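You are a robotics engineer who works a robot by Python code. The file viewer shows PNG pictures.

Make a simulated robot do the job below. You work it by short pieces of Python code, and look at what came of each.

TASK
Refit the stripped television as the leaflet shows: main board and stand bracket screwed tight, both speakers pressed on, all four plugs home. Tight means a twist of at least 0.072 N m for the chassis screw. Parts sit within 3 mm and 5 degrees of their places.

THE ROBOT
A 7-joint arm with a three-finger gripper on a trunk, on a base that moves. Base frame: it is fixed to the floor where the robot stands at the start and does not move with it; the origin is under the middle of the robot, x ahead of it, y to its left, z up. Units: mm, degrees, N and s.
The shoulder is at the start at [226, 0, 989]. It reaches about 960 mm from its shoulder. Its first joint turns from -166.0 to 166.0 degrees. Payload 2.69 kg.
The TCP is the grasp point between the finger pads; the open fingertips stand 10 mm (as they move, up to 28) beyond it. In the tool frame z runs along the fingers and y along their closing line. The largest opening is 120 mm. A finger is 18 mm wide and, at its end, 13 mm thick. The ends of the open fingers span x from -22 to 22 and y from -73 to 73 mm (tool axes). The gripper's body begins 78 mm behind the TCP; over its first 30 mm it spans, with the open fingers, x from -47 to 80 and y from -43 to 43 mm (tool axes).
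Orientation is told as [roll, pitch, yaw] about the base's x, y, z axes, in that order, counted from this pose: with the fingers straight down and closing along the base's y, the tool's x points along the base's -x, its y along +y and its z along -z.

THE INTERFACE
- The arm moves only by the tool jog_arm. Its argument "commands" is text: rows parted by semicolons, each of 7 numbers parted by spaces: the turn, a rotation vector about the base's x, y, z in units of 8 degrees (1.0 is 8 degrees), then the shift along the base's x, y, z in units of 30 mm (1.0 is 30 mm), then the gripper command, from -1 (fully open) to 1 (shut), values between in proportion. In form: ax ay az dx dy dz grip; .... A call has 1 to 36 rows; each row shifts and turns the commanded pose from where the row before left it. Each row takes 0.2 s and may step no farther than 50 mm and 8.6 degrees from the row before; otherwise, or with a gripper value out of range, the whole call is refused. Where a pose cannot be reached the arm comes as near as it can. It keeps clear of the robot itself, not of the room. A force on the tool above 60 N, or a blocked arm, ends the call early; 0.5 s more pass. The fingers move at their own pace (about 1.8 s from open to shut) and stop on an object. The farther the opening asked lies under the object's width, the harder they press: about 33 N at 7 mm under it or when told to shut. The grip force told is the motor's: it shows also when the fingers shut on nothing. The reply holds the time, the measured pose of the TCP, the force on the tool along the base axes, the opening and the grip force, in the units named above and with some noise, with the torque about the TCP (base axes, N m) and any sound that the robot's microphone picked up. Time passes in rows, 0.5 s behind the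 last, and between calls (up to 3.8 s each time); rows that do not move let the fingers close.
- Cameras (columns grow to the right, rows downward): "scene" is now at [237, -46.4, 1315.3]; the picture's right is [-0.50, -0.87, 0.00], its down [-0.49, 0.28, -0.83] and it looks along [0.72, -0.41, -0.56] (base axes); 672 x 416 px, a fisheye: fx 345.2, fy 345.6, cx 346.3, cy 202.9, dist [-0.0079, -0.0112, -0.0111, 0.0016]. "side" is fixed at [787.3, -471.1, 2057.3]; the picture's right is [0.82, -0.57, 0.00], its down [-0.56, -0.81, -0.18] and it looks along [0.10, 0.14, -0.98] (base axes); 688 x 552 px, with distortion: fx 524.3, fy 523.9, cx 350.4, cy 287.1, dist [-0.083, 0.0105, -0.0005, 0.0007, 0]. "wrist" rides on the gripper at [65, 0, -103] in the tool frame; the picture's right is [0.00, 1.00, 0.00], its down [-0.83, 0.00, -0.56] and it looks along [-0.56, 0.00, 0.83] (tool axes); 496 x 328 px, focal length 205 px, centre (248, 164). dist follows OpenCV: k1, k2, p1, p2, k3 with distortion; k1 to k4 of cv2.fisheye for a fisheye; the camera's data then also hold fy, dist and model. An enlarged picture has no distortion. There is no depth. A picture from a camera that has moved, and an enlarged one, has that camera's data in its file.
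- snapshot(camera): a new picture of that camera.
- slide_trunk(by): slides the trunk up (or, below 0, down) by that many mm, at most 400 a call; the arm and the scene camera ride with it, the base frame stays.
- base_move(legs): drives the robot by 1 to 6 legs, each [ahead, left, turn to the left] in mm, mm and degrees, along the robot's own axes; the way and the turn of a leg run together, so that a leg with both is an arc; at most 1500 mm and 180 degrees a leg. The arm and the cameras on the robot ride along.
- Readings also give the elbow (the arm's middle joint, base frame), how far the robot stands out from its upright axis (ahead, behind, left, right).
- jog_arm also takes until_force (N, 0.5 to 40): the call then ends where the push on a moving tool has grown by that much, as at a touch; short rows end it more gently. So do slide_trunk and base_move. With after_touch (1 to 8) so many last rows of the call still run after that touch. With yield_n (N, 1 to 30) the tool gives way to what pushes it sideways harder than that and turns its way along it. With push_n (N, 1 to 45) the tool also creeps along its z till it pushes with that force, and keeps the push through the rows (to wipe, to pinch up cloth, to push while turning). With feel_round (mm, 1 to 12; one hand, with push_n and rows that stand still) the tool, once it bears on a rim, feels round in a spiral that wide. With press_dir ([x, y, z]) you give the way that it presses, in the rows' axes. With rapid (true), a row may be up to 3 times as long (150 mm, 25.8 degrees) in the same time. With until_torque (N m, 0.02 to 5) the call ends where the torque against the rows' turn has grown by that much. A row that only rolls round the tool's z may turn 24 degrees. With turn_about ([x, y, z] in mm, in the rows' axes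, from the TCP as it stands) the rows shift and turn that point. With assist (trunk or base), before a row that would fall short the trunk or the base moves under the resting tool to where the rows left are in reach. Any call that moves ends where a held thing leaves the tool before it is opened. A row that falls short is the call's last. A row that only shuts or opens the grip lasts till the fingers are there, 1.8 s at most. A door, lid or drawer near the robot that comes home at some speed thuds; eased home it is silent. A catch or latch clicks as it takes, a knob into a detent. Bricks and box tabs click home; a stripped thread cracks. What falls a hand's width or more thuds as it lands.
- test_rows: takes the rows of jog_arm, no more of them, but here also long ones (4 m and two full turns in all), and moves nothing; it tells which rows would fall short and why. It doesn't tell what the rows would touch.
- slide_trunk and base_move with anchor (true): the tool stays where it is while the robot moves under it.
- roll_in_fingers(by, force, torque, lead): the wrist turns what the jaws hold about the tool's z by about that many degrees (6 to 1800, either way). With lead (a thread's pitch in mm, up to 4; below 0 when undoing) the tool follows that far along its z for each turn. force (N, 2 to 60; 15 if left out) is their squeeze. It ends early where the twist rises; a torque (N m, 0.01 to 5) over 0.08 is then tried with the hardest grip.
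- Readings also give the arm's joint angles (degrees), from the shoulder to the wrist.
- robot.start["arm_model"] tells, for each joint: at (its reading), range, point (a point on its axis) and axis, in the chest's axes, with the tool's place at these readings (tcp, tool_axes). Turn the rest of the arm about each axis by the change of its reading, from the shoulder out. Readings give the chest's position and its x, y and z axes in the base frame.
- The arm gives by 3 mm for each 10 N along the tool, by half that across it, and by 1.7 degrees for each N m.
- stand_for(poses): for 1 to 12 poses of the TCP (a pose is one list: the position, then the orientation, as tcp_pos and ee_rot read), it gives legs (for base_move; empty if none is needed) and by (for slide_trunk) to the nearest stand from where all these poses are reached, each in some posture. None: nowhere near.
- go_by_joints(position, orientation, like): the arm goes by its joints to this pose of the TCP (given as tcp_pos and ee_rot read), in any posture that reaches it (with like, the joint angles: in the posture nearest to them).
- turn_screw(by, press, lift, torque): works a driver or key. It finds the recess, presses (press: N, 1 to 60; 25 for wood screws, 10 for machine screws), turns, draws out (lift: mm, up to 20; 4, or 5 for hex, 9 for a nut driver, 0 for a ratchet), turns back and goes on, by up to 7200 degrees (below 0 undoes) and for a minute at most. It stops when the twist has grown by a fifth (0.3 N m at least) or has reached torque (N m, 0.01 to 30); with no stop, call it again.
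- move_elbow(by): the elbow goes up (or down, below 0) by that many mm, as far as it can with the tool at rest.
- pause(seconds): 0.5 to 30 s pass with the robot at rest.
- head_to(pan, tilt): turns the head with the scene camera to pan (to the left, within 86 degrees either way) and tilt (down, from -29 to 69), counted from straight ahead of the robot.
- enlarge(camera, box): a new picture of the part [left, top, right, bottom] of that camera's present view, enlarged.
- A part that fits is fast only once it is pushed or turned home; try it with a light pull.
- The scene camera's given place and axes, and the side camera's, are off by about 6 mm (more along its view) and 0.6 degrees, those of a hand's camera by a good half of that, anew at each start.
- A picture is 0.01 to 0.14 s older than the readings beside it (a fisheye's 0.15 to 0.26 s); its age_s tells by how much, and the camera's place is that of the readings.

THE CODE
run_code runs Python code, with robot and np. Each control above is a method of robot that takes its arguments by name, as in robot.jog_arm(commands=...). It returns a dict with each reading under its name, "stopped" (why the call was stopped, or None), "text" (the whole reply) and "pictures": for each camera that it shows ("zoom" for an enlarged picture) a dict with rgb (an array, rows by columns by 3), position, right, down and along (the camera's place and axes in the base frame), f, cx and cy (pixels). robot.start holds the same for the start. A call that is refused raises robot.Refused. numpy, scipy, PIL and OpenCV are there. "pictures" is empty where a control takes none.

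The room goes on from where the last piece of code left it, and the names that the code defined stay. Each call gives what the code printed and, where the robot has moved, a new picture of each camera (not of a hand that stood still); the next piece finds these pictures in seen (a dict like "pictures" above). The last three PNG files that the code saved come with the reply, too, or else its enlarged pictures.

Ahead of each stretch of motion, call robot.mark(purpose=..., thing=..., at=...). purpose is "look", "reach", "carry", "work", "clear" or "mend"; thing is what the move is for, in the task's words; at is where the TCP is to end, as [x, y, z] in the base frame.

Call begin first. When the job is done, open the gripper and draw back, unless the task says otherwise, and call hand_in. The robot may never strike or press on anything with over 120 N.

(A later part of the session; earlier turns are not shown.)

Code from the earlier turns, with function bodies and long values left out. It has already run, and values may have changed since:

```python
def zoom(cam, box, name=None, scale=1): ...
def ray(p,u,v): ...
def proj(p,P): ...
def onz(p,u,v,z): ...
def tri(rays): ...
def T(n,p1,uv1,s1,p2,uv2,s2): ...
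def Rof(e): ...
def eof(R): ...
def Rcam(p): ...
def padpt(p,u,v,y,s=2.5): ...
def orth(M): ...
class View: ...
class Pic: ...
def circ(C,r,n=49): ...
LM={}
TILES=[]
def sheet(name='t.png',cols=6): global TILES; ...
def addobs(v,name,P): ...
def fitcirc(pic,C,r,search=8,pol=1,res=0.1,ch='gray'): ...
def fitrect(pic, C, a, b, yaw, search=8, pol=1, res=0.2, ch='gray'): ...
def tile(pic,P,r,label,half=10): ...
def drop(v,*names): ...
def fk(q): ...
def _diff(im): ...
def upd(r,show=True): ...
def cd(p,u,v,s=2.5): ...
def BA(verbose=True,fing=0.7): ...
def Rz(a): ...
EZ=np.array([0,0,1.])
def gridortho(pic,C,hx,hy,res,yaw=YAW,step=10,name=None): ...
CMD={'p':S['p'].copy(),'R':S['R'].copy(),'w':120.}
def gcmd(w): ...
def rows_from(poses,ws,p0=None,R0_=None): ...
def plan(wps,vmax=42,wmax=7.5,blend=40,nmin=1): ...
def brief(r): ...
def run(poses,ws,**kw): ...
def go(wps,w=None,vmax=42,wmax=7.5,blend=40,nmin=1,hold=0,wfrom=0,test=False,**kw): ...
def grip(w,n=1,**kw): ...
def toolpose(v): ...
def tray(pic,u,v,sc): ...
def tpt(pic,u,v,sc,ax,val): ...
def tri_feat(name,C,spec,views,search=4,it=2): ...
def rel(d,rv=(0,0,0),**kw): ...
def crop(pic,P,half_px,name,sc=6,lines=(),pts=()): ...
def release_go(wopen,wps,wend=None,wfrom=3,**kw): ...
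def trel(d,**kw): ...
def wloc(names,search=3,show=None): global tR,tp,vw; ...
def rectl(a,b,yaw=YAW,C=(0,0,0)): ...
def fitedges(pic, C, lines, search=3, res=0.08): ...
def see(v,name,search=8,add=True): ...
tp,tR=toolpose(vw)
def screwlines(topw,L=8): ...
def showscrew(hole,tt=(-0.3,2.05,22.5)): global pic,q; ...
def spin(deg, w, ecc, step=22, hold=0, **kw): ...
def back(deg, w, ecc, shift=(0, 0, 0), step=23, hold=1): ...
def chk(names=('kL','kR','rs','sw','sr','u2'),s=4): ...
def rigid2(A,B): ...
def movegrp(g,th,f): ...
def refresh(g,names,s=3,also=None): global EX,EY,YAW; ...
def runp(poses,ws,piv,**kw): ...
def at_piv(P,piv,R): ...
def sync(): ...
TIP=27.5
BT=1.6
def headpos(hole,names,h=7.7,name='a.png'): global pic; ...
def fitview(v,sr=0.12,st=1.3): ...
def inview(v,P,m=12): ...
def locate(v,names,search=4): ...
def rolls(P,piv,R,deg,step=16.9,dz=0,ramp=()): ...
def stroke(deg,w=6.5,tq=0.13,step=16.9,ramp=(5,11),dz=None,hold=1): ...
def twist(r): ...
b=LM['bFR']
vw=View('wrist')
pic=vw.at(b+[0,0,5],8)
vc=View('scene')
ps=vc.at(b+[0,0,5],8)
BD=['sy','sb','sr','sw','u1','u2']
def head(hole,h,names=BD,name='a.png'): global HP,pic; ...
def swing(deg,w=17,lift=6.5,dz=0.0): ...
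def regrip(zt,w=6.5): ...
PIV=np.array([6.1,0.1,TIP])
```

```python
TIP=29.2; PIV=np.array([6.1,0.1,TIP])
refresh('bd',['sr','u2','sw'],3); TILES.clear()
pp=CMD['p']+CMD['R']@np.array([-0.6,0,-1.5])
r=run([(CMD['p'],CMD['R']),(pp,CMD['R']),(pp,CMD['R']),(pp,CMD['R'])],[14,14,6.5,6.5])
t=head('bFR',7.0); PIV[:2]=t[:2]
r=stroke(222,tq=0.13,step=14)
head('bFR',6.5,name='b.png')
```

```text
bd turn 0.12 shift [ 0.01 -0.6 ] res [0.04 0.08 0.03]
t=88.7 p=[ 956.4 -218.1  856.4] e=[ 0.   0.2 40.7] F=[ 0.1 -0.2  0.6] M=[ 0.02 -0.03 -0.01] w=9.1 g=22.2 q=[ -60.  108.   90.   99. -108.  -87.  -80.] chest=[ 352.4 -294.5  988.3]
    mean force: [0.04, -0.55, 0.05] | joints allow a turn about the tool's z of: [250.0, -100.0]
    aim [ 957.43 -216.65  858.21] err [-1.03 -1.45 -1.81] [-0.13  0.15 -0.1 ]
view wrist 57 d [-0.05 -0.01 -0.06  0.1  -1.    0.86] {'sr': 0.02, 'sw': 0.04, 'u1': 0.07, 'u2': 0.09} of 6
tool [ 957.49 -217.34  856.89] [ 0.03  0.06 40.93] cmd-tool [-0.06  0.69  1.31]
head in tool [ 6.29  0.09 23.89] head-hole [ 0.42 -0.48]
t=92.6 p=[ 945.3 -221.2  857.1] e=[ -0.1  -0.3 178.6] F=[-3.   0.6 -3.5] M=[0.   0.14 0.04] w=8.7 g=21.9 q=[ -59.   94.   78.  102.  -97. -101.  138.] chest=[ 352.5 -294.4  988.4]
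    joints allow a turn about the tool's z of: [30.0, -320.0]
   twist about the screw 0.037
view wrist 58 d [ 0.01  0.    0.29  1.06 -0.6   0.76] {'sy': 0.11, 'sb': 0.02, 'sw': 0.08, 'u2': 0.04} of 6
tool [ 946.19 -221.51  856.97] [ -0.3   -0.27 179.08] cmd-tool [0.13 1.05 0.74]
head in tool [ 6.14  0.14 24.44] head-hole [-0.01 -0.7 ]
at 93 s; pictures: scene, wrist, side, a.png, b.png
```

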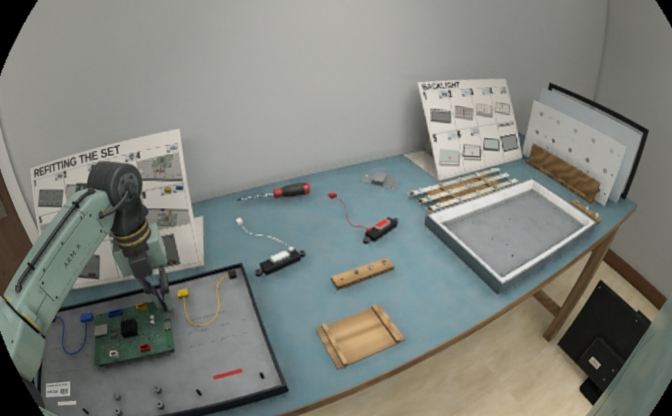

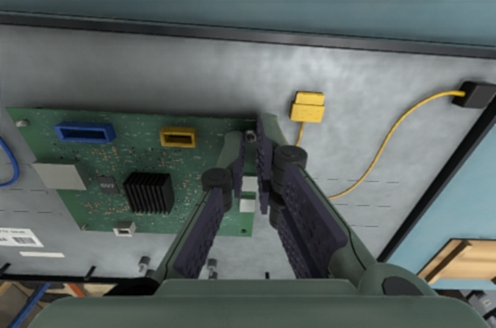

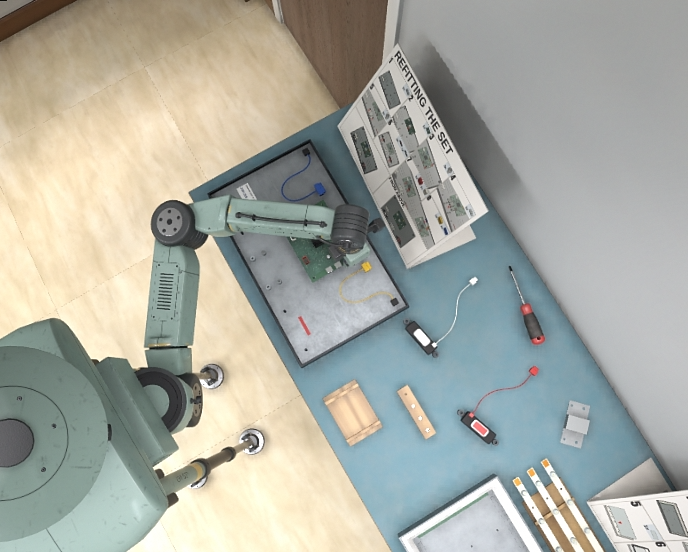

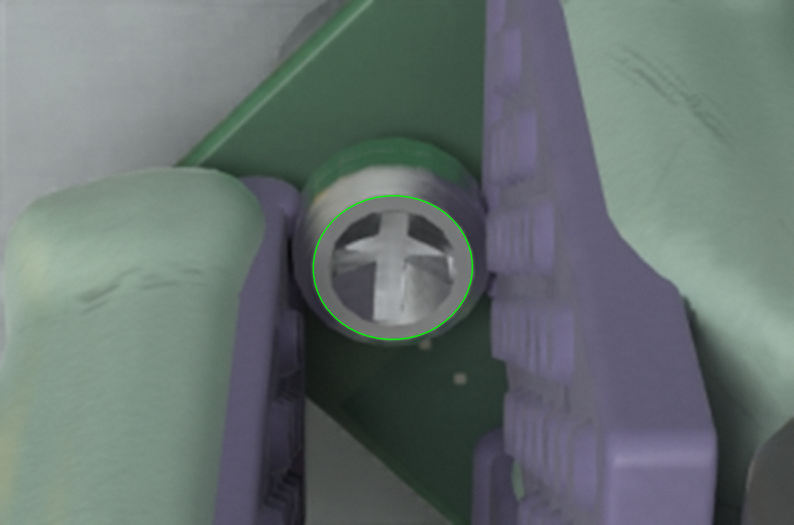

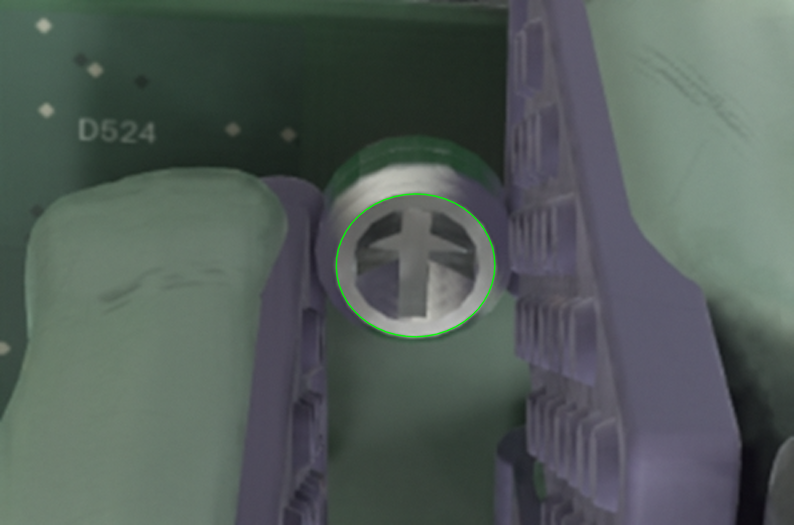

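```python
refresh('bd',['sr','u2','u1'],3); refresh('ch',['kL','kR','rs','bNR'],3); TILES.clear(); b=LM['bFR']
head('bFR',6.5)
vc=View('scene'); locate(vc,['rs','sr','sw','u2','bNR'],3); TILES.clear()
ps=vc.at(b+[0,0,5],8); crop(ps,b+[0,0,5],60,'b.png',8,lines=[circ(b+[0,0,7.2],3.6),circ(b+[0,0,1.6],4.5)]);
```

```text
bd turn -0.02 shift [-0.39  0.6 ] res [0.05 0.07 0.03]
ch turn -0.02 shift [-0.01  0.01] res [0.04 0.03 0.02 0.04]
view wrist 59 d [ 0.02  0.01  0.27  0.67 -0.06  0.75] {'sy': 0.11, 'sb': 0.03, 'sw': 0.07, 'u2': 0.04} of 6
tool [ 945.8  -220.94  856.96] [ -0.3   -0.28 179.06] cmd-tool [0.52 0.48 0.75]
head in tool [ 6.15  0.13 24.43] head-hole [-0.38 -0.09]
view scene 60 d [ 0.02  0.04 -0.02  0.03  0.16  0.22] {'rs': 0.06, 'sr': 0.05, 'sw': 0.03, 'u2': 0.09, 'bNR': 0.1} of 5
at 93 s; pictures: a.png, b.png
```

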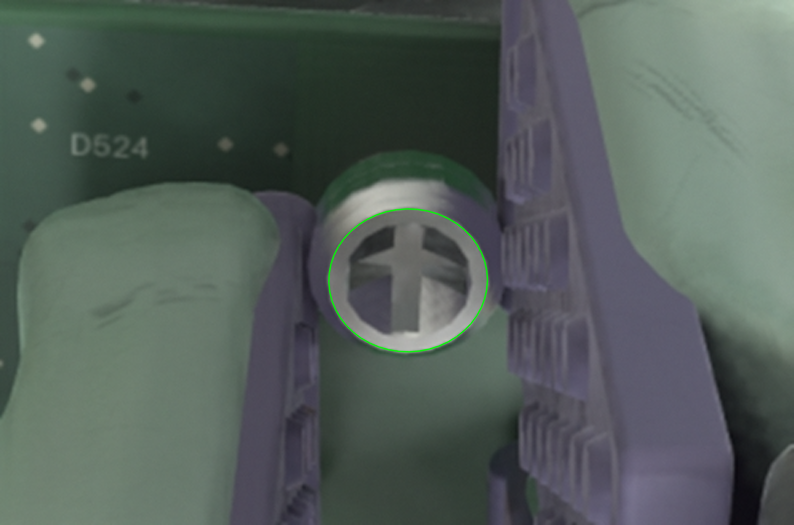

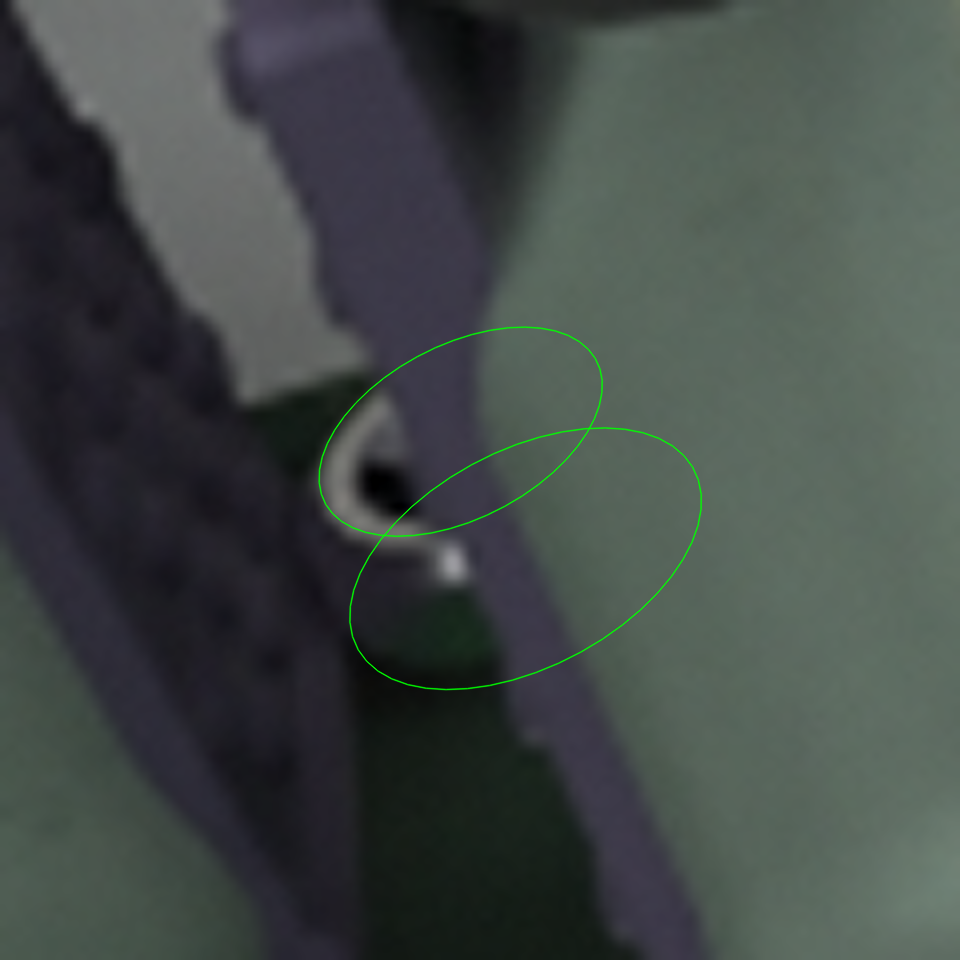

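```python
r=swing(222,dz=0.5)
PIV[:2]=[6.3,0.1]; head('bFR',6.7)
r=regrip(b[2]+BT+1.3)
t=head('bFR',6.7); PIV[:2]=t[:2]
r=stroke(222,tq=0.11,step=12,ramp=(4,8))
head('bFR',6.3,name='b.png')
```

```text
t=97.6 p=[ 956.8 -218.5  859. ] e=[ 0.   0.1 40.9] F=[ 0.3 -0.2  0. ] M=[ 0.    0.   -0.02] w=17.2 g=0.1 q=[ -60.  108.   90.   99. -108.  -88.  -80.] chest=[ 352.2 -294.5  988.4]
    joints allow a turn about the tool's z of: [250.0, -100.0]
view wrist 61 d [ 0.    0.03  0.   -1.89 -0.99  1.18] {'sr': 0.02, 'sw': 0.01, 'u1': 0.05, 'u2': 0.08} of 6
tool [ 957.02 -217.45  859.14] [ 0.03 -0.05 41.11] cmd-tool [ 0.41  0.8  -0.93]
head in tool [ 5.77  0.45 26.43] head-hole [0.18 0.08]
t=98.5 p=[ 956.9 -217.1  856.7] e=[ 0.   0.1 40.9] F=[-0.3 -1.1 -0.1] M=[ 0.01  0.01 -0.03] w=9.2 g=6.4 q=[ -60.  108.   90.   99. -108.  -88.  -80.] chest=[ 352.2 -294.5  988.4]
    mean force: [-0.09, 0.09, -0.87] | joints allow a turn about the tool's z of: [250.0, -100.0]
view wrist 62 d [-0.03 -0.   -0.18 -0.02 -0.18  0.73] {'sr': 0.0, 'sw': 0.06, 'u1': 0.05, 'u2': 0.11} of 6
tool [ 957.57 -216.43  857.69] [ 0.17  0.04 41.15] cmd-tool [-0.35 -0.41  0.42]
head in tool [ 6.9   0.09 24.99] head-hole [0.05 0.11]
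t=102.9 p=[ 945.6 -221.   857.8] e=[ -0.1   0.1 178.5] F=[ 0.6 -1.9  2.5] M=[-0.09 -0.06  0.  ] w=8.8 g=8.7 q=[ -60.   95.   78.  102.  -97. -100.  138.] chest=[ 352.5 -295.8  986.5]
    joints allow a turn about the tool's z of: [30.0, -320.0]
   twist about the screw 0.013
view wrist 63 d [ 0.1   0.02  0.06 -0.99  0.92 -0.53] {'sy': 0.15, 'sb': 0.11, 'u1': 0.06} of 6
tool [ 944.41 -220.09  855.59] [ -0.3    0.16 178.9 ] cmd-tool [ 0.64 -0.94  2.02]
head in tool [ 7.14  0.12 23.31] head-hole [-0.59  0.72]
at 103 s; pictures: scene, wrist, side, a.png, b.png
```

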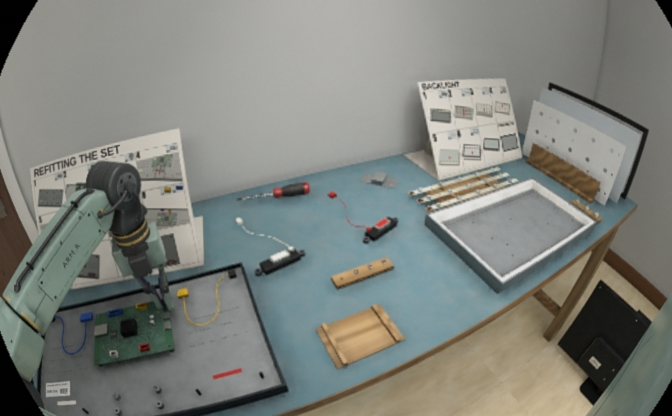

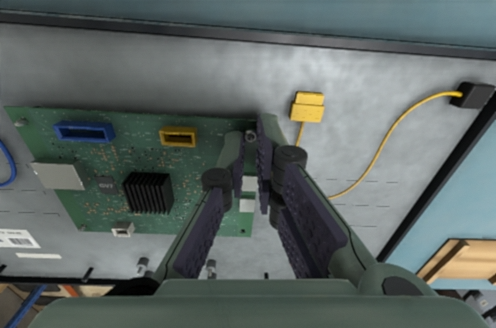

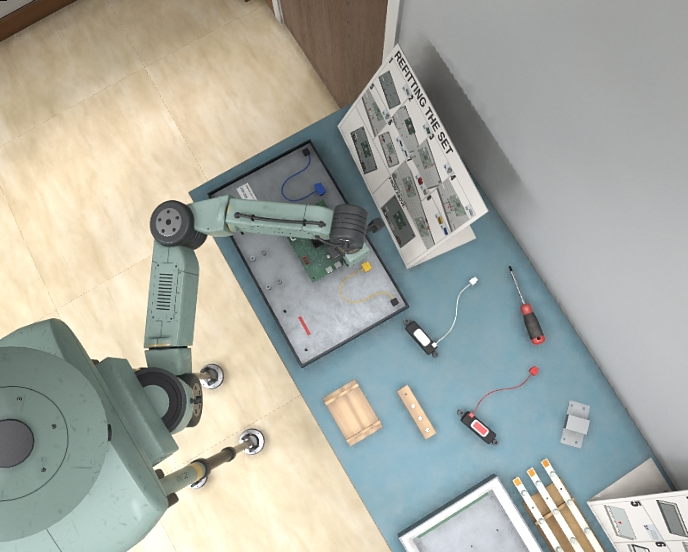

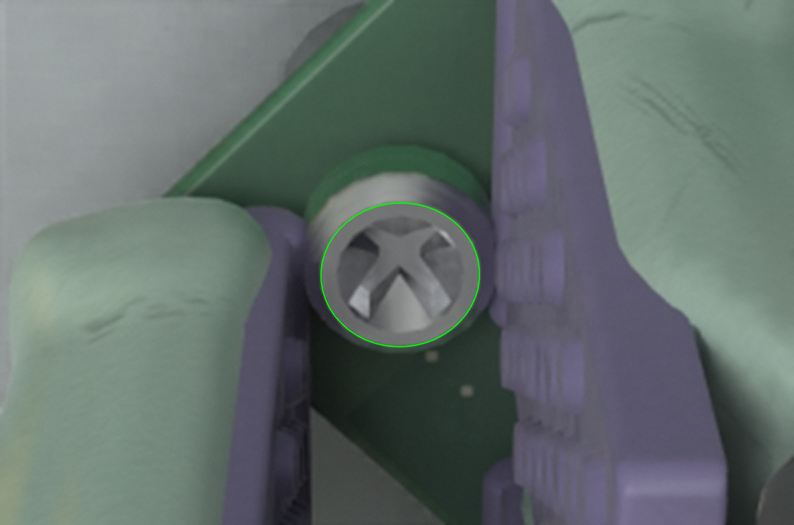

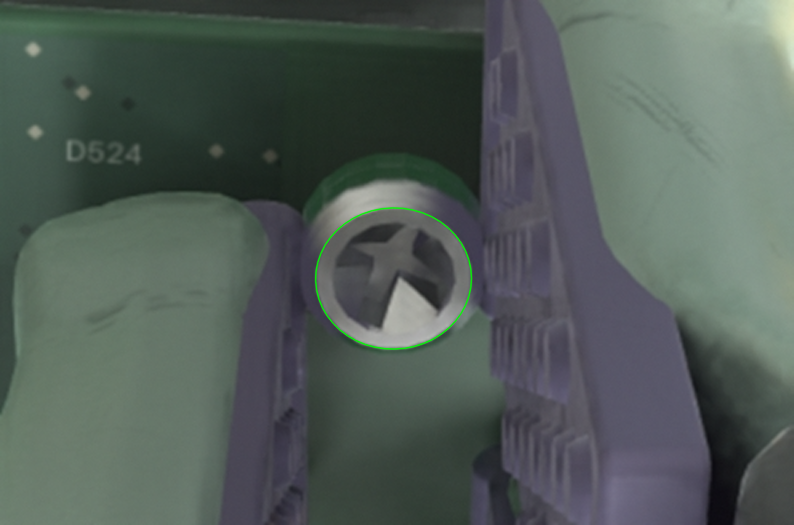

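```python
refresh('bd',['sr','u2','u1'],3); refresh('ch',['kL','kR','rs','bNR'],3); TILES.clear(); b=LM['bFR']
head('bFR',6.3)
vc=View('scene'); locate(vc,['rs','sr','sw','u2','bNR'],3); TILES.clear()
ps=vc.at(b+[0,0,5],8); crop(ps,b+[0,0,5],60,'b.png',8,lines=[circ(b+[0,0,7.2],3.6),circ(b+[0,0,1.6],4.5)]);
```

```text
bd turn -0.0 shift [0.   0.01] res [0.05 0.08 0.03]
ch turn 0.0 shift [0.   0.03] res [0.03 0.01 0.05 0.06]
view wrist 64 d [ 0.1   0.02  0.06 -0.99  0.92 -0.53] {'sy': 0.15, 'sb': 0.11, 'u1': 0.06} of 6
tool [ 944.41 -220.09  855.59] [ -0.3    0.15 178.89] cmd-tool [ 0.63 -0.94  2.02]
head in tool [ 7.15  0.12 23.31] head-hole [-0.59  0.69]
view scene 65 d [ 0.02  0.04 -0.02  0.02  0.04  0.32] {'rs': 0.06, 'sr': 0.06, 'sw': 0.02, 'u2': 0.09, 'bNR': 0.11} of 5
at 103 s; pictures: a.png, b.png
```

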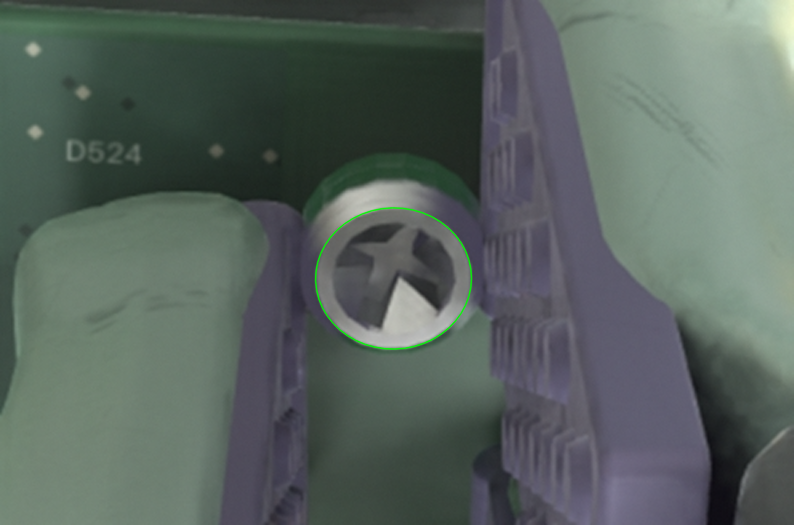

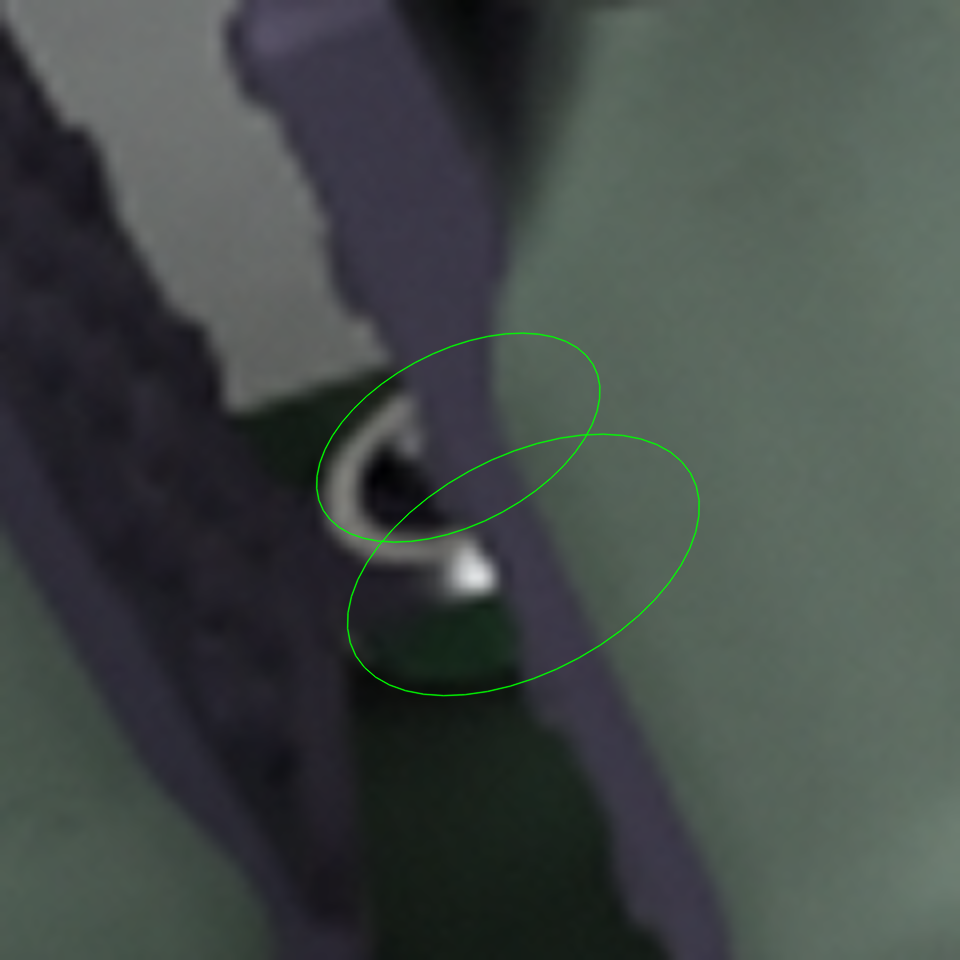

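```python
def wloc(names,search=4.5,show=None):
    global vw,tp,tR
    vw=View('wrist'); locate(vw,names,search); tp,tR=toolpose(vw); print('tool',tp,eof(tR),'cmd-tool',CMD['p']-tp)
    if show: print(show,tR.T@(LM[show]-tp))
r=swing(150,dz=0.3,lift=0)
PIV[:2]=[6.3,0.1]; head('bFR',6.4)
r=regrip(b[2]+BT+1.0,0)
t=head('bFR',6.4); PIV[:2]=t[:2]
r=stroke(150,w=0,tq=0.11,step=6,ramp=(3,))
head('bFR',6.3,name='b.png')
```

```text
Traceback (most recent call last):
  File "code67", line 6, in <module>
    r=swing(150,dz=0.3,lift=0)
  File "code62", line 13, in swing
    return runp(poses,[w]*len(poses),PIV)
  File "code50", line 4, in runp
    r=upd(robot.jog_arm(commands=rows_from(pp,ws,CMD['p']+ta,CMD['R']),turn_about=[float(x) for x in ta],**kw),False); brief(r)
          ~~~~~~~~~~~~~^^^^^^^^^^^^^^^^^^^^^^^^^^^^^^^^^^^^^^^^^^^^^^^^^^^^^^^^^^^^^^^^^^^^^^^^^^^^^^^^^^^^^^^
Refused: row 2 steps farther than a row can; nothing moved
at 103 s; pictures: scene, wrist, side
```

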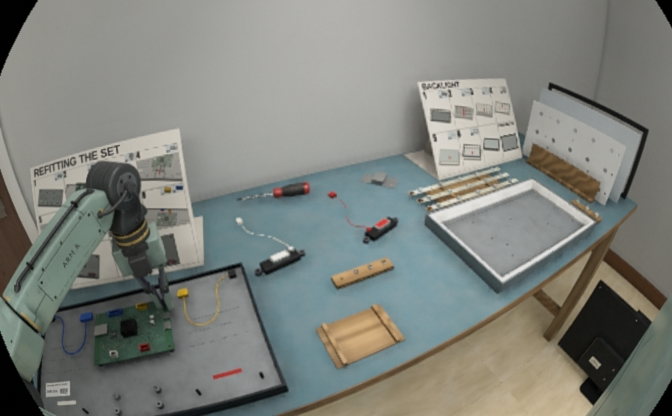

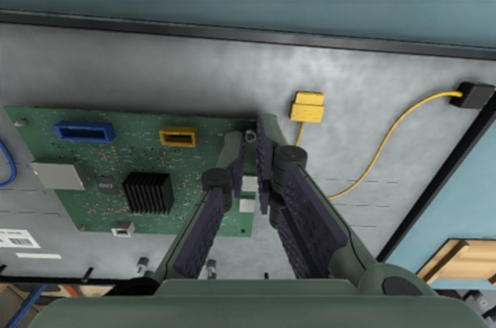

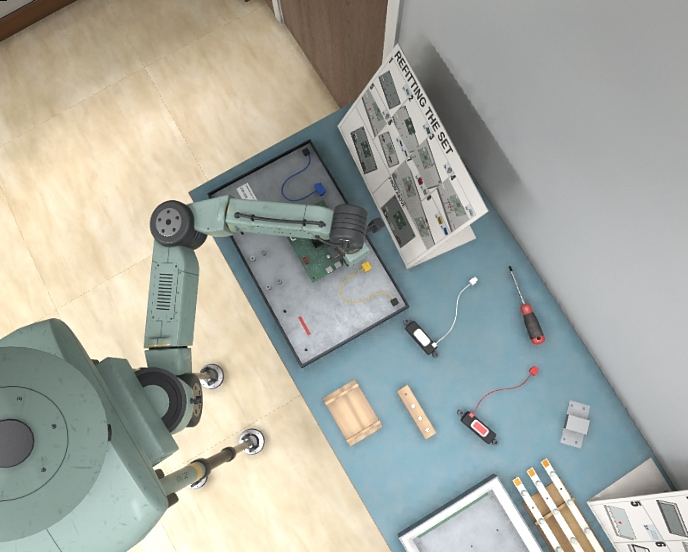

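```python
_rolls=rolls
def rolls(P,piv,R,deg,step=23,dz=0,ramp=()):
    return _rolls(P,piv,R,deg,min(step,np.degrees(1.9/max(1e-3,np.hypot(piv[0],piv[1])))),dz,ramp)
r=swing(150,dz=0.3,lift=1.0)
PIV[:2]=[6.3,0.1]; head('bFR',6.4)
r=regrip(b[2]+BT+1.0,0)
t=head('bFR',6.4); PIV[:2]=t[:2]
assert 4.8<t[0]<8.2
r=stroke(150,w=0,tq=0.11,step=6,ramp=(3,))
head('bFR',6.3,name='b.png')
```

```text
t=106.3 p=[ 958.8 -224.2  857. ] e=[  0.    0.2 -31.2] F=[ 0.5 -0.1  0.1] M=[ 0.   -0.01  0.  ] w=17.5 g=0.0 q=[ -59.  102.   85.   99. -103.  -93.  -10.] chest=[ 352.6 -295.7  986.9]
    joints allow a turn about the tool's z of: [180.0, -170.0]
view wrist 66 d [ 0.01  0.01  0.09 -0.41 -0.37  1.22] {'sy': 0.08, 'sb': 0.04, 'u1': 0.1, 'u2': 0.03} of 4
tool [ 958.36 -223.79  857.67] [ -0.01   0.22 -30.83] cmd-tool [-0.57 -1.13  0.24]
head in tool [ 6.37 -0.51 25.29] head-hole [ 0.32 -0.  ]
t=107.4 p=[ 957.4 -224.5  856.8] e=[  0.1   0.2 -31.2] F=[1.6 0.9 0.1] M=[ 0.01 -0.02  0.01] w=9.0 g=33.1 q=[ -59.  102.   85.   99. -103.  -93.  -10.] chest=[ 352.6 -295.6  986.9]
    mean force: [0.4, 0.53, 0.07] | joints allow a turn about the tool's z of: [180.0, -170.0]
view wrist 67 d [-0.03  0.01  0.05  0.52  1.08  1.62] {'sy': 0.12, 'sb': 0.05, 'u1': 0.11, 'u2': 0.07} of 4
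tool [ 957.94 -224.39  856.88] [  0.08   0.21 -30.9 ] cmd-tool [-0.06  0.12  0.93]
head in tool [ 6.36  0.11 24.5 ] head-hole [ 0.27 -0.03]
t=113.0 p=[ 945.6 -221.7  857.6] e=[ -0.2  -0.2 179. ] F=[-0.3  2.4  0. ] M=[ 0.04  0.03 -0.01] w=9.0 g=33.0 q=[ -59.   94.   78.  102.  -96. -101.  138.] chest=[ 352.5 -295.   988. ]
    joints allow a turn about the tool's z of: [30.0, -320.0]
   twist about the screw -0.025
view wrist 68 d [ 0.   -0.05  0.21  0.33  0.93  0.64] {'sy': 0.08, 'sb': 0.02, 'sw': 0.07, 'u2': 0.03} of 6
tool [ 946.   -220.87  856.96] [ -0.23  -0.19 179.48] cmd-tool [0.14 0.23 0.52]
head in tool [ 6.33  0.11 24.63] head-hole [ 0.04 -0.02]
at 113 s; pictures: scene, wrist, side, a.png, b.png
```

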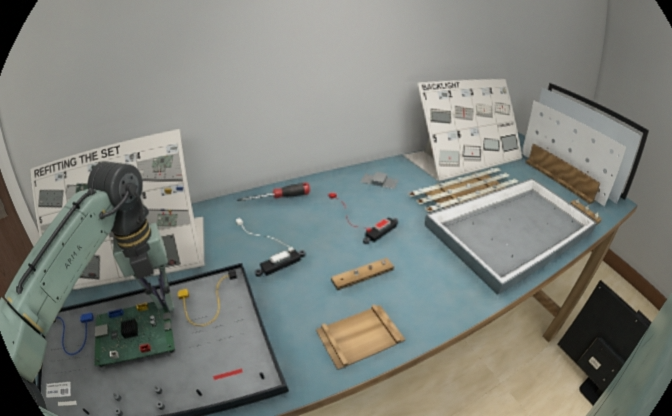

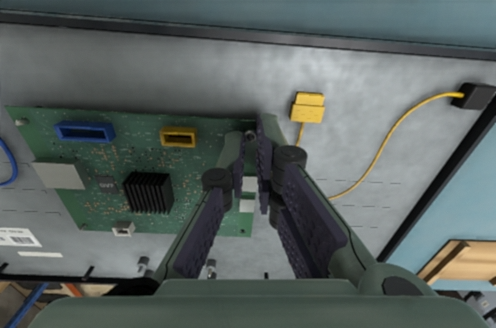

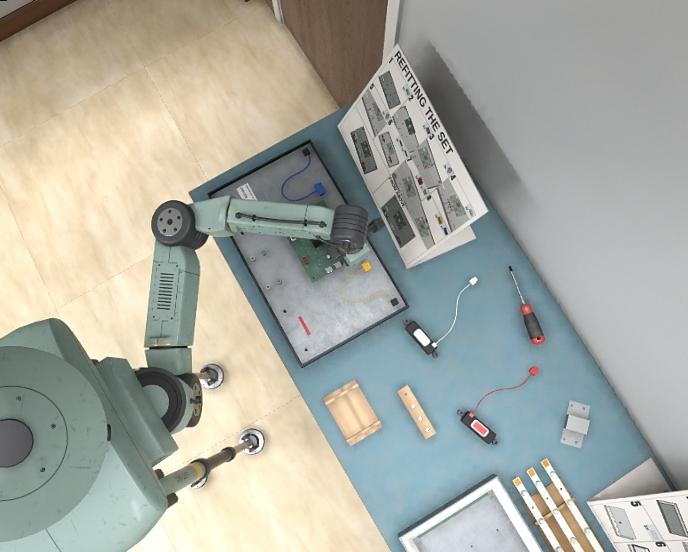

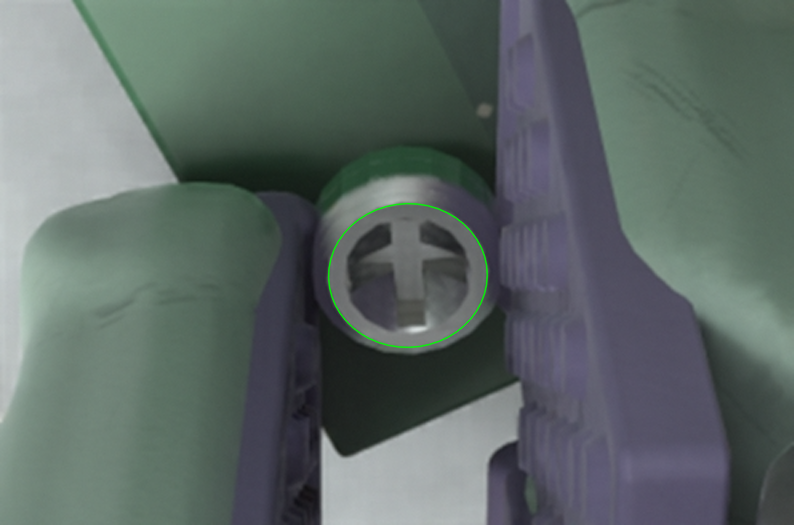

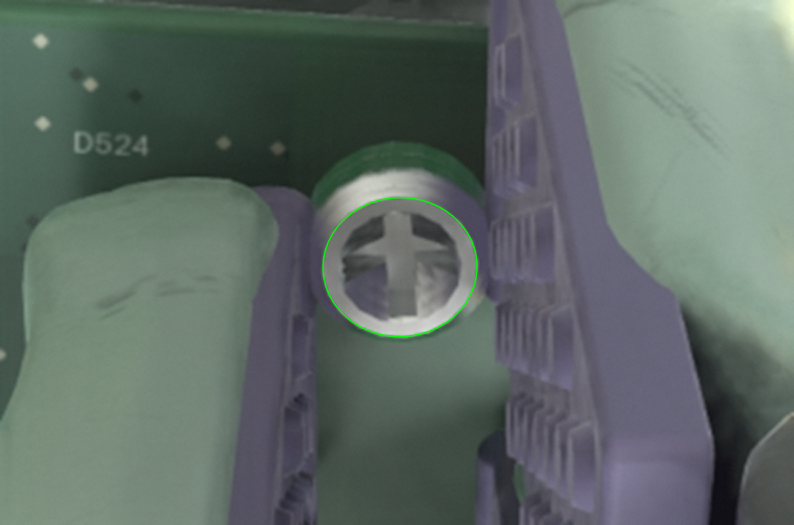

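```python
def cycle(hole,h,back_deg,fwd,lift,step,zt,tq=0.11,names=BD,ramp=(4,)):
    r=swing(back_deg,dz=0.2,lift=lift)
    PIV[:2]=[6.3,0.1]; head(hole,h,names)
    r=regrip(zt,0)
    t=head(hole,h,names); PIV[:2]=t[:2]
    assert 4.6<t[0]<8.4 and r['gripper_width']>8
    r=stroke(fwd,w=0,tq=tq,step=step,ramp=ramp,dz=-0.5*fwd/360)
    head(hole,h-0.3,names,name='b.png'); return r
r=cycle('bFR',6.4,220,220,1.0,9,b[2]+BT+1.0)
```

```text
t=117.0 p=[ 957.  -218.1  857.2] e=[ 0.   0.1 38.7] F=[ 0.7  0.  -0.4] M=[ 0.02 -0.02  0.02] w=17.2 g=0.0 q=[ -60.  108.   90.   99. -108.  -88.  -78.] chest=[ 353.6 -295.2  987.4]
    joints allow a turn about the tool's z of: [250.0, -100.0]
view wrist 69 d [-0.01  0.   -0.04 -0.79  0.47  0.25] {'sr': 0.02, 'sw': 0.02, 'u1': 0.05, 'u2': 0.08} of 6
tool [ 957.32 -217.2   857.76] [-0.04 -0.01 39.07] cmd-tool [ 0.2   0.21 -0.08]
head in tool [ 6.32  0.29 25.35] head-hole [ 0.03 -0.05]
t=118.0 p=[ 956.8 -218.   857. ] e=[ 0.   0.1 38.7] F=[0.  0.2 1. ] M=[ 0.03  0.05 -0.02] w=8.8 g=33.0 q=[ -60.  108.   90.   99. -108.  -88.  -78.] chest=[ 353.6 -295.1  987.3]
    mean force: [-1.08, 0.4, 0.28] | joints allow a turn about the tool's z of: [250.0, -100.0]
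view wrist 70 d [-0.02  0.04 -0.07 -0.7   0.39  0.03] {'sb': 0.02, 'sr': 0.05, 'sw': 0.03, 'u1': 0.12, 'u2': 0.17} of 6
tool [ 957.18 -217.24  857.3 ] [ 0.01  0.03 38.98] cmd-tool [0.04 0.13 0.51]
head in tool [ 6.22  0.09 24.9 ] head-hole [ 0.06 -0.15]
t=123.8 p=[ 945.9 -221.5  857.2] e=[ -0.3  -0.1 178.7] F=[-0.6 -0.1  0. ] M=[-0.04  0.    0.  ] w=8.8 g=32.8 q=[ -59.   94.   78.  102.  -97. -101.  138.] chest=[ 353.8 -295.1  987.3]
    joints allow a turn about the tool's z of: [30.0, -320.0]
   twist about the screw 0.001
view wrist 71 d [-0.01  0.04 -0.06  0.84 -0.08 -0.05] {'sy': 0.01, 'sb': 0.04, 'sw': 0.03, 'u2': 0.01} of 6
tool [ 946.04 -220.85  856.89] [ -0.34  -0.12 178.93] cmd-tool [0.05 0.15 0.61]
head in tool [ 6.43  0.09 24.77] head-hole [0.21 0.02]
at 124 s; pictures: scene, wrist, side, a.png, b.png
```

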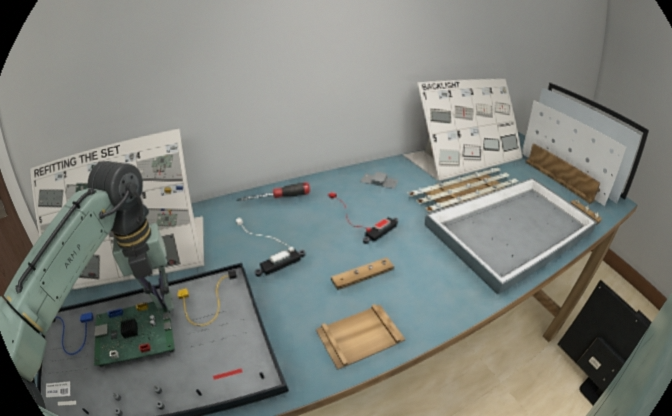

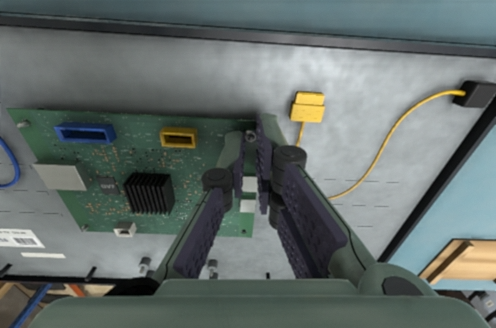

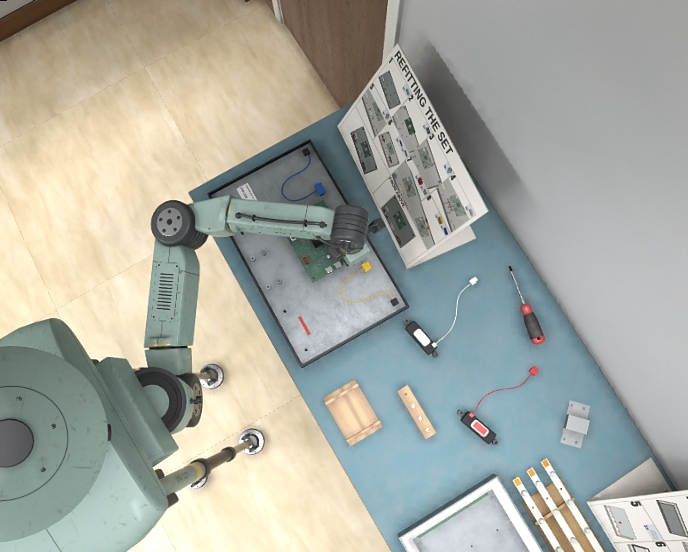

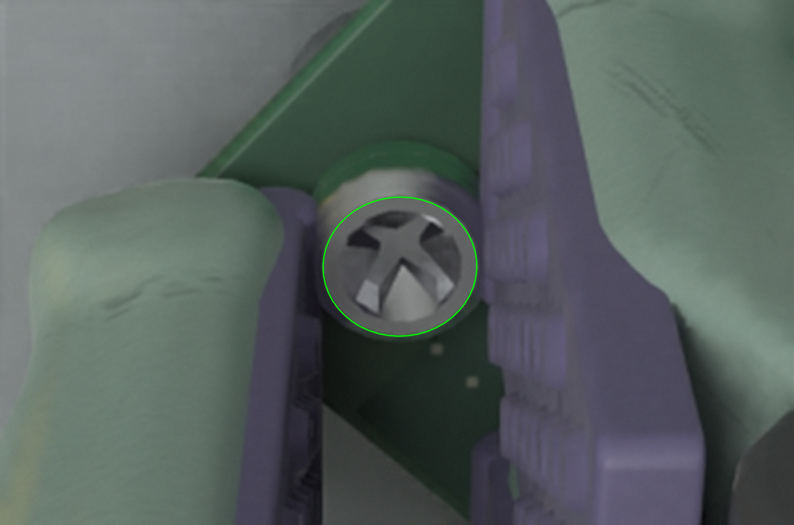

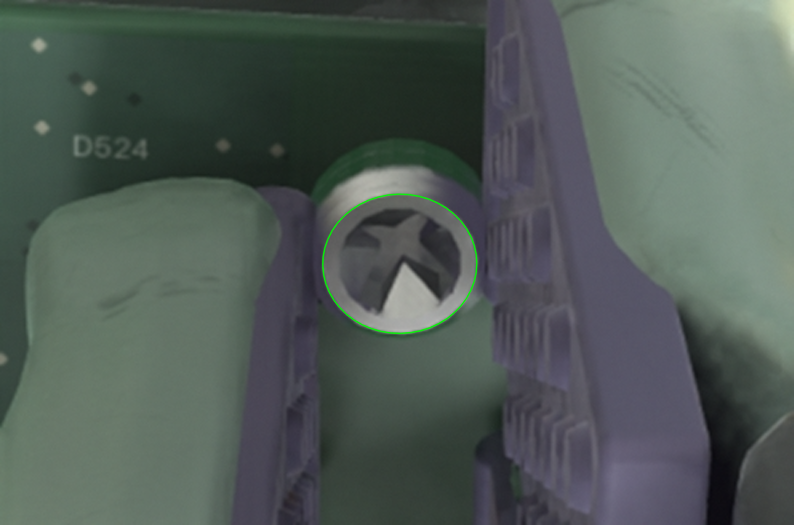

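```python
vc=View('scene'); locate(vc,['rs','sr','sw','u2','bNR'],3); TILES.clear()
ps=vc.at(b+[0,0,5],8); crop(ps,b+[0,0,5],60,'b.png',8,lines=[circ(b+[0,0,7.2],3.6),circ(b+[0,0,1.6],4.5)]);
```

```text
view scene 72 d [ 0.02  0.03 -0.03 -0.01  0.19  0.23] {'rs': 0.06, 'sr': 0.06, 'sw': 0.03, 'u2': 0.1, 'bNR': 0.14} of 5
at 124 s; pictures: b.png
```

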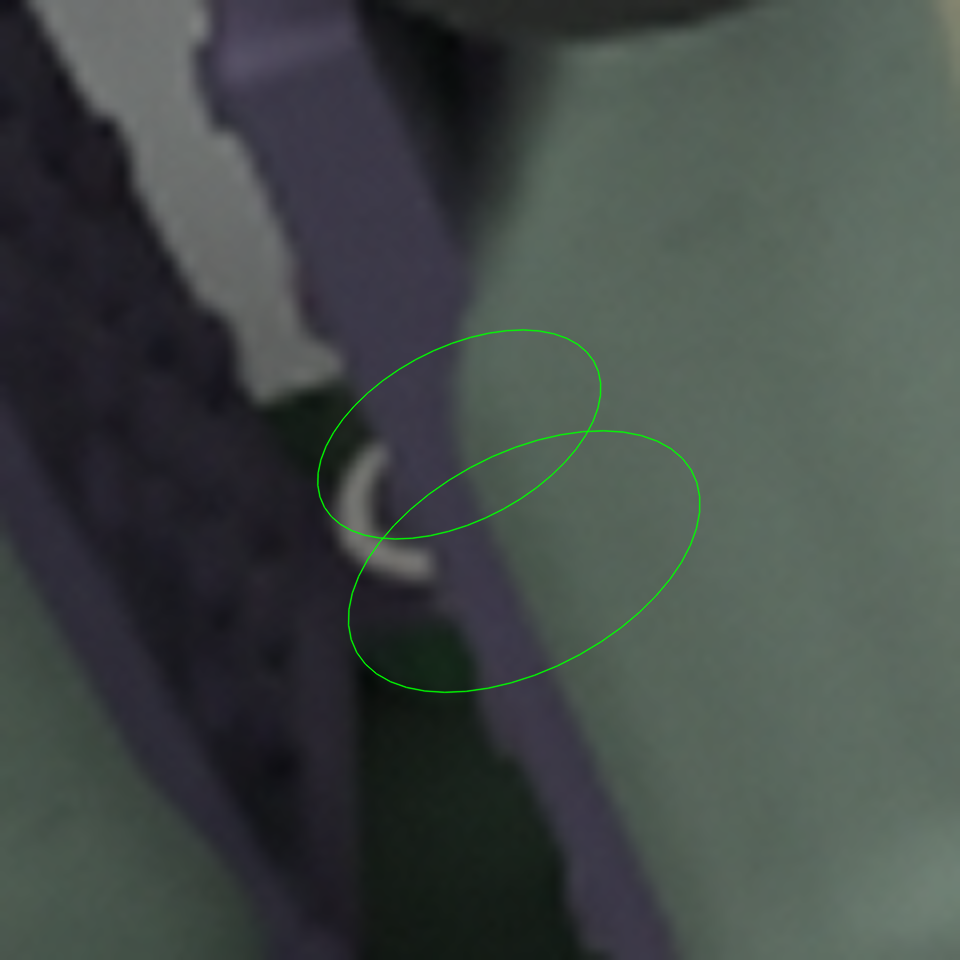

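```python
r=cycle('bFR',5.7,130,130,1.0,5,b[2]+BT+0.6,ramp=(3,))
```

```text
t=127.8 p=[ 955.6 -226.8  859.3] e=[  0.1   0.  -51.2] F=[-0.4  0.7  1. ] M=[-0.03  0.   -0.01] w=16.9 g=0.0 q=[ -59.  101.   84.  100. -102.  -94.    9.] chest=[ 353.6 -295.2  987.5]
    joints allow a turn about the tool's z of: [160.0, -190.0]
view wrist 73 d [-0.03  0.02  0.09 -0.53 -0.01  0.93] {'sy': 0.06, 'u1': 0.06} of 3
tool [ 956.27 -225.86  858.45] [  0.16  -0.02 -50.84] cmd-tool [-0.14  0.02 -0.75]
head in tool [ 6.32  0.14 26.74] head-hole [0.24 0.1 ]
t=128.9 p=[ 955.3 -227.3  856.3] e=[  0.1   0.1 -51.2] F=[-0.2  0.   1.1] M=[0.04 0.03 0.01] w=8.9 g=32.7 q=[ -59.  101.   84.  100. -102.  -94.    9.] chest=[ 353.6 -295.2  987.5]
    mean force: [0.24, 0.31, 0.95] | joints allow a turn about the tool's z of: [160.0, -190.0]
view wrist 74 d [ 0.03  0.05 -0.07 -1.51  1.93 -0.72] {'sy': 0.08, 'u1': 0.23, 'u2': 0.21} of 3
tool [ 955.92 -225.67  856.83] [  0.15   0.05 -51.02] cmd-tool [ 0.4  -0.13  0.58]
head in tool [ 5.98  0.12 25.13] head-hole [0.08 0.04]
t=135.4 p=[ 946.5 -223.7  855.7] e=[   0.1    0.  -148. ] F=[0.  0.  0.3] M=[ 0.06 -0.04  0.01] w=8.9 g=32.8 q=[-59.  95.  79. 102. -98. -99. 104.] chest=[ 351.8 -294.5  988.1]
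    joints allow a turn about the tool's z of: [60.0, -280.0] | stopped in row 21: the torque grew by the amount asked; the commanded pose is now the measured one
   twist about the screw 0.01
view wrist 75 d [ 0.02 -0.01 -0.01  1.04  0.74  0.46] {'sy': 0.01, 'sb': 0.0, 'sr': 0.03, 'sw': 0.03} of 6
tool [ 947.07 -224.01  856.64] [   0.04   -0.07 -147.81] cmd-tool [-0.57  0.31 -0.94]
head in tool [ 5.93  0.09 25.22] head-hole [-0.09 -0.03]
at 135 s; pictures: scene, wrist, side, a.png, b.png
```

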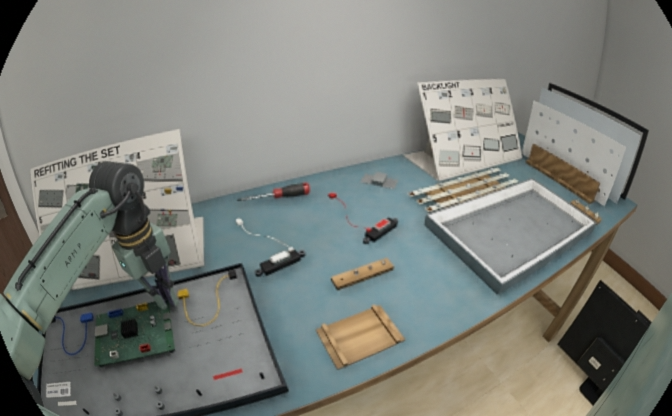

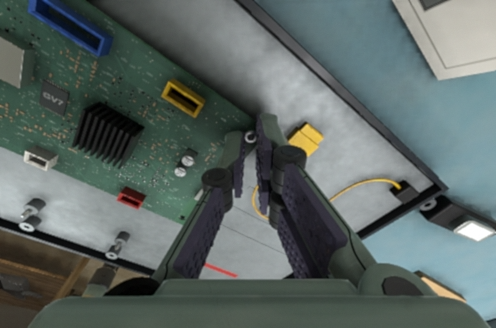

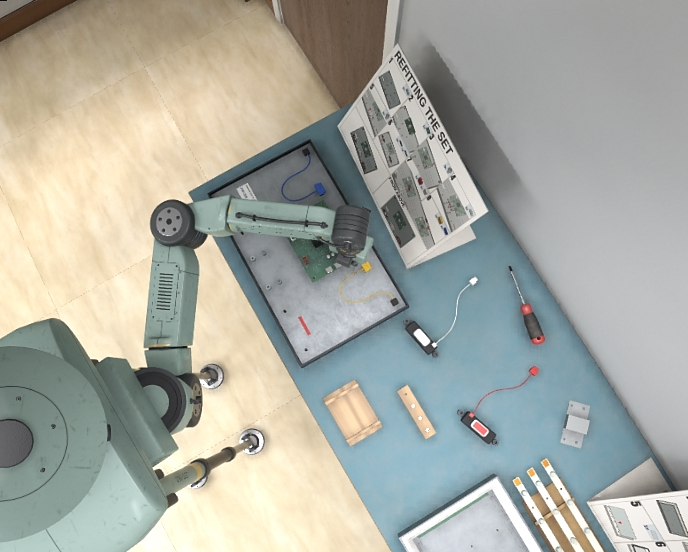

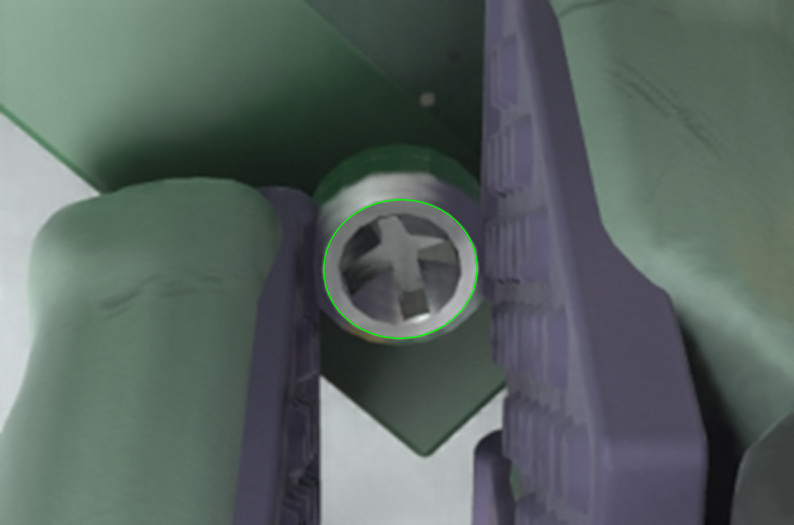

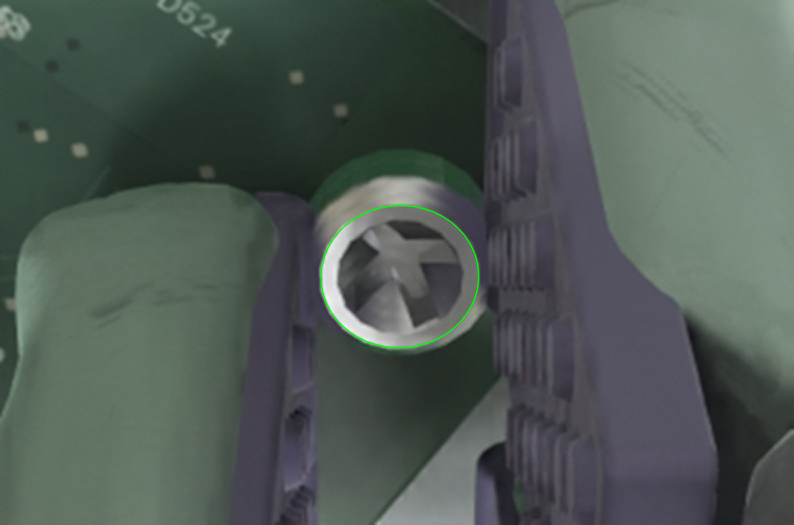

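```python
def nip(deg=5):
    CMD['R']=Rof([0,0,eof(CMD['R'])[2]]); P0=CMD['p']+CMD['R']@PIV; poses=rolls(P0,PIV,CMD['R'],deg,2.5)
    r=runp(poses,[0]*len(poses),PIV); t1=twist(r)
    r=upd(robot.pause(seconds=0.5),False); brief(r); print('twist',round(t1,3),round(twist(r),3))
nip()
head('bFR',5.6)
```

```text
t=136.0 p=[ 946.2 -223.3  855.8] e=[   0.    -0.2 -152.6] F=[-0.2  1.2  0.3] M=[0.04 0.01 0.12] w=8.9 g=33.2 q=[ -59.   95.   79.  102.  -97. -100.  109.] chest=[ 351.8 -294.4  988.1]
    joints allow a turn about the tool's z of: [60.0, -290.0]
t=136.5 p=[ 946.3 -223.3  855.8] e=[   0.    -0.1 -152.7] F=[-0.5  1.3  0.4] M=[-0.02  0.1   0.03] w=8.9 g=33.0 q=[ -59.   95.   79.  102.  -97. -100.  109.] chest=[ 351.8 -294.4  988.1]
    mean force: [-0.87, 1.01, -0.06]
twist 0.113 0.022
view wrist 76 d [-0.02 -0.05 -0.06 -0.08  0.92 -0.57] {'sy': 0.03, 'sb': 0.02, 'sr': 0.01, 'sw': 0.04} of 6
tool [ 946.93 -223.57  856.66] [  -0.05   -0.11 -152.54] cmd-tool [-0.68  0.33 -0.96]
head in tool [ 6.02  0.07 25.04] head-hole [0.04 0.06]
at 136 s; pictures: scene, wrist, side, a.png
```

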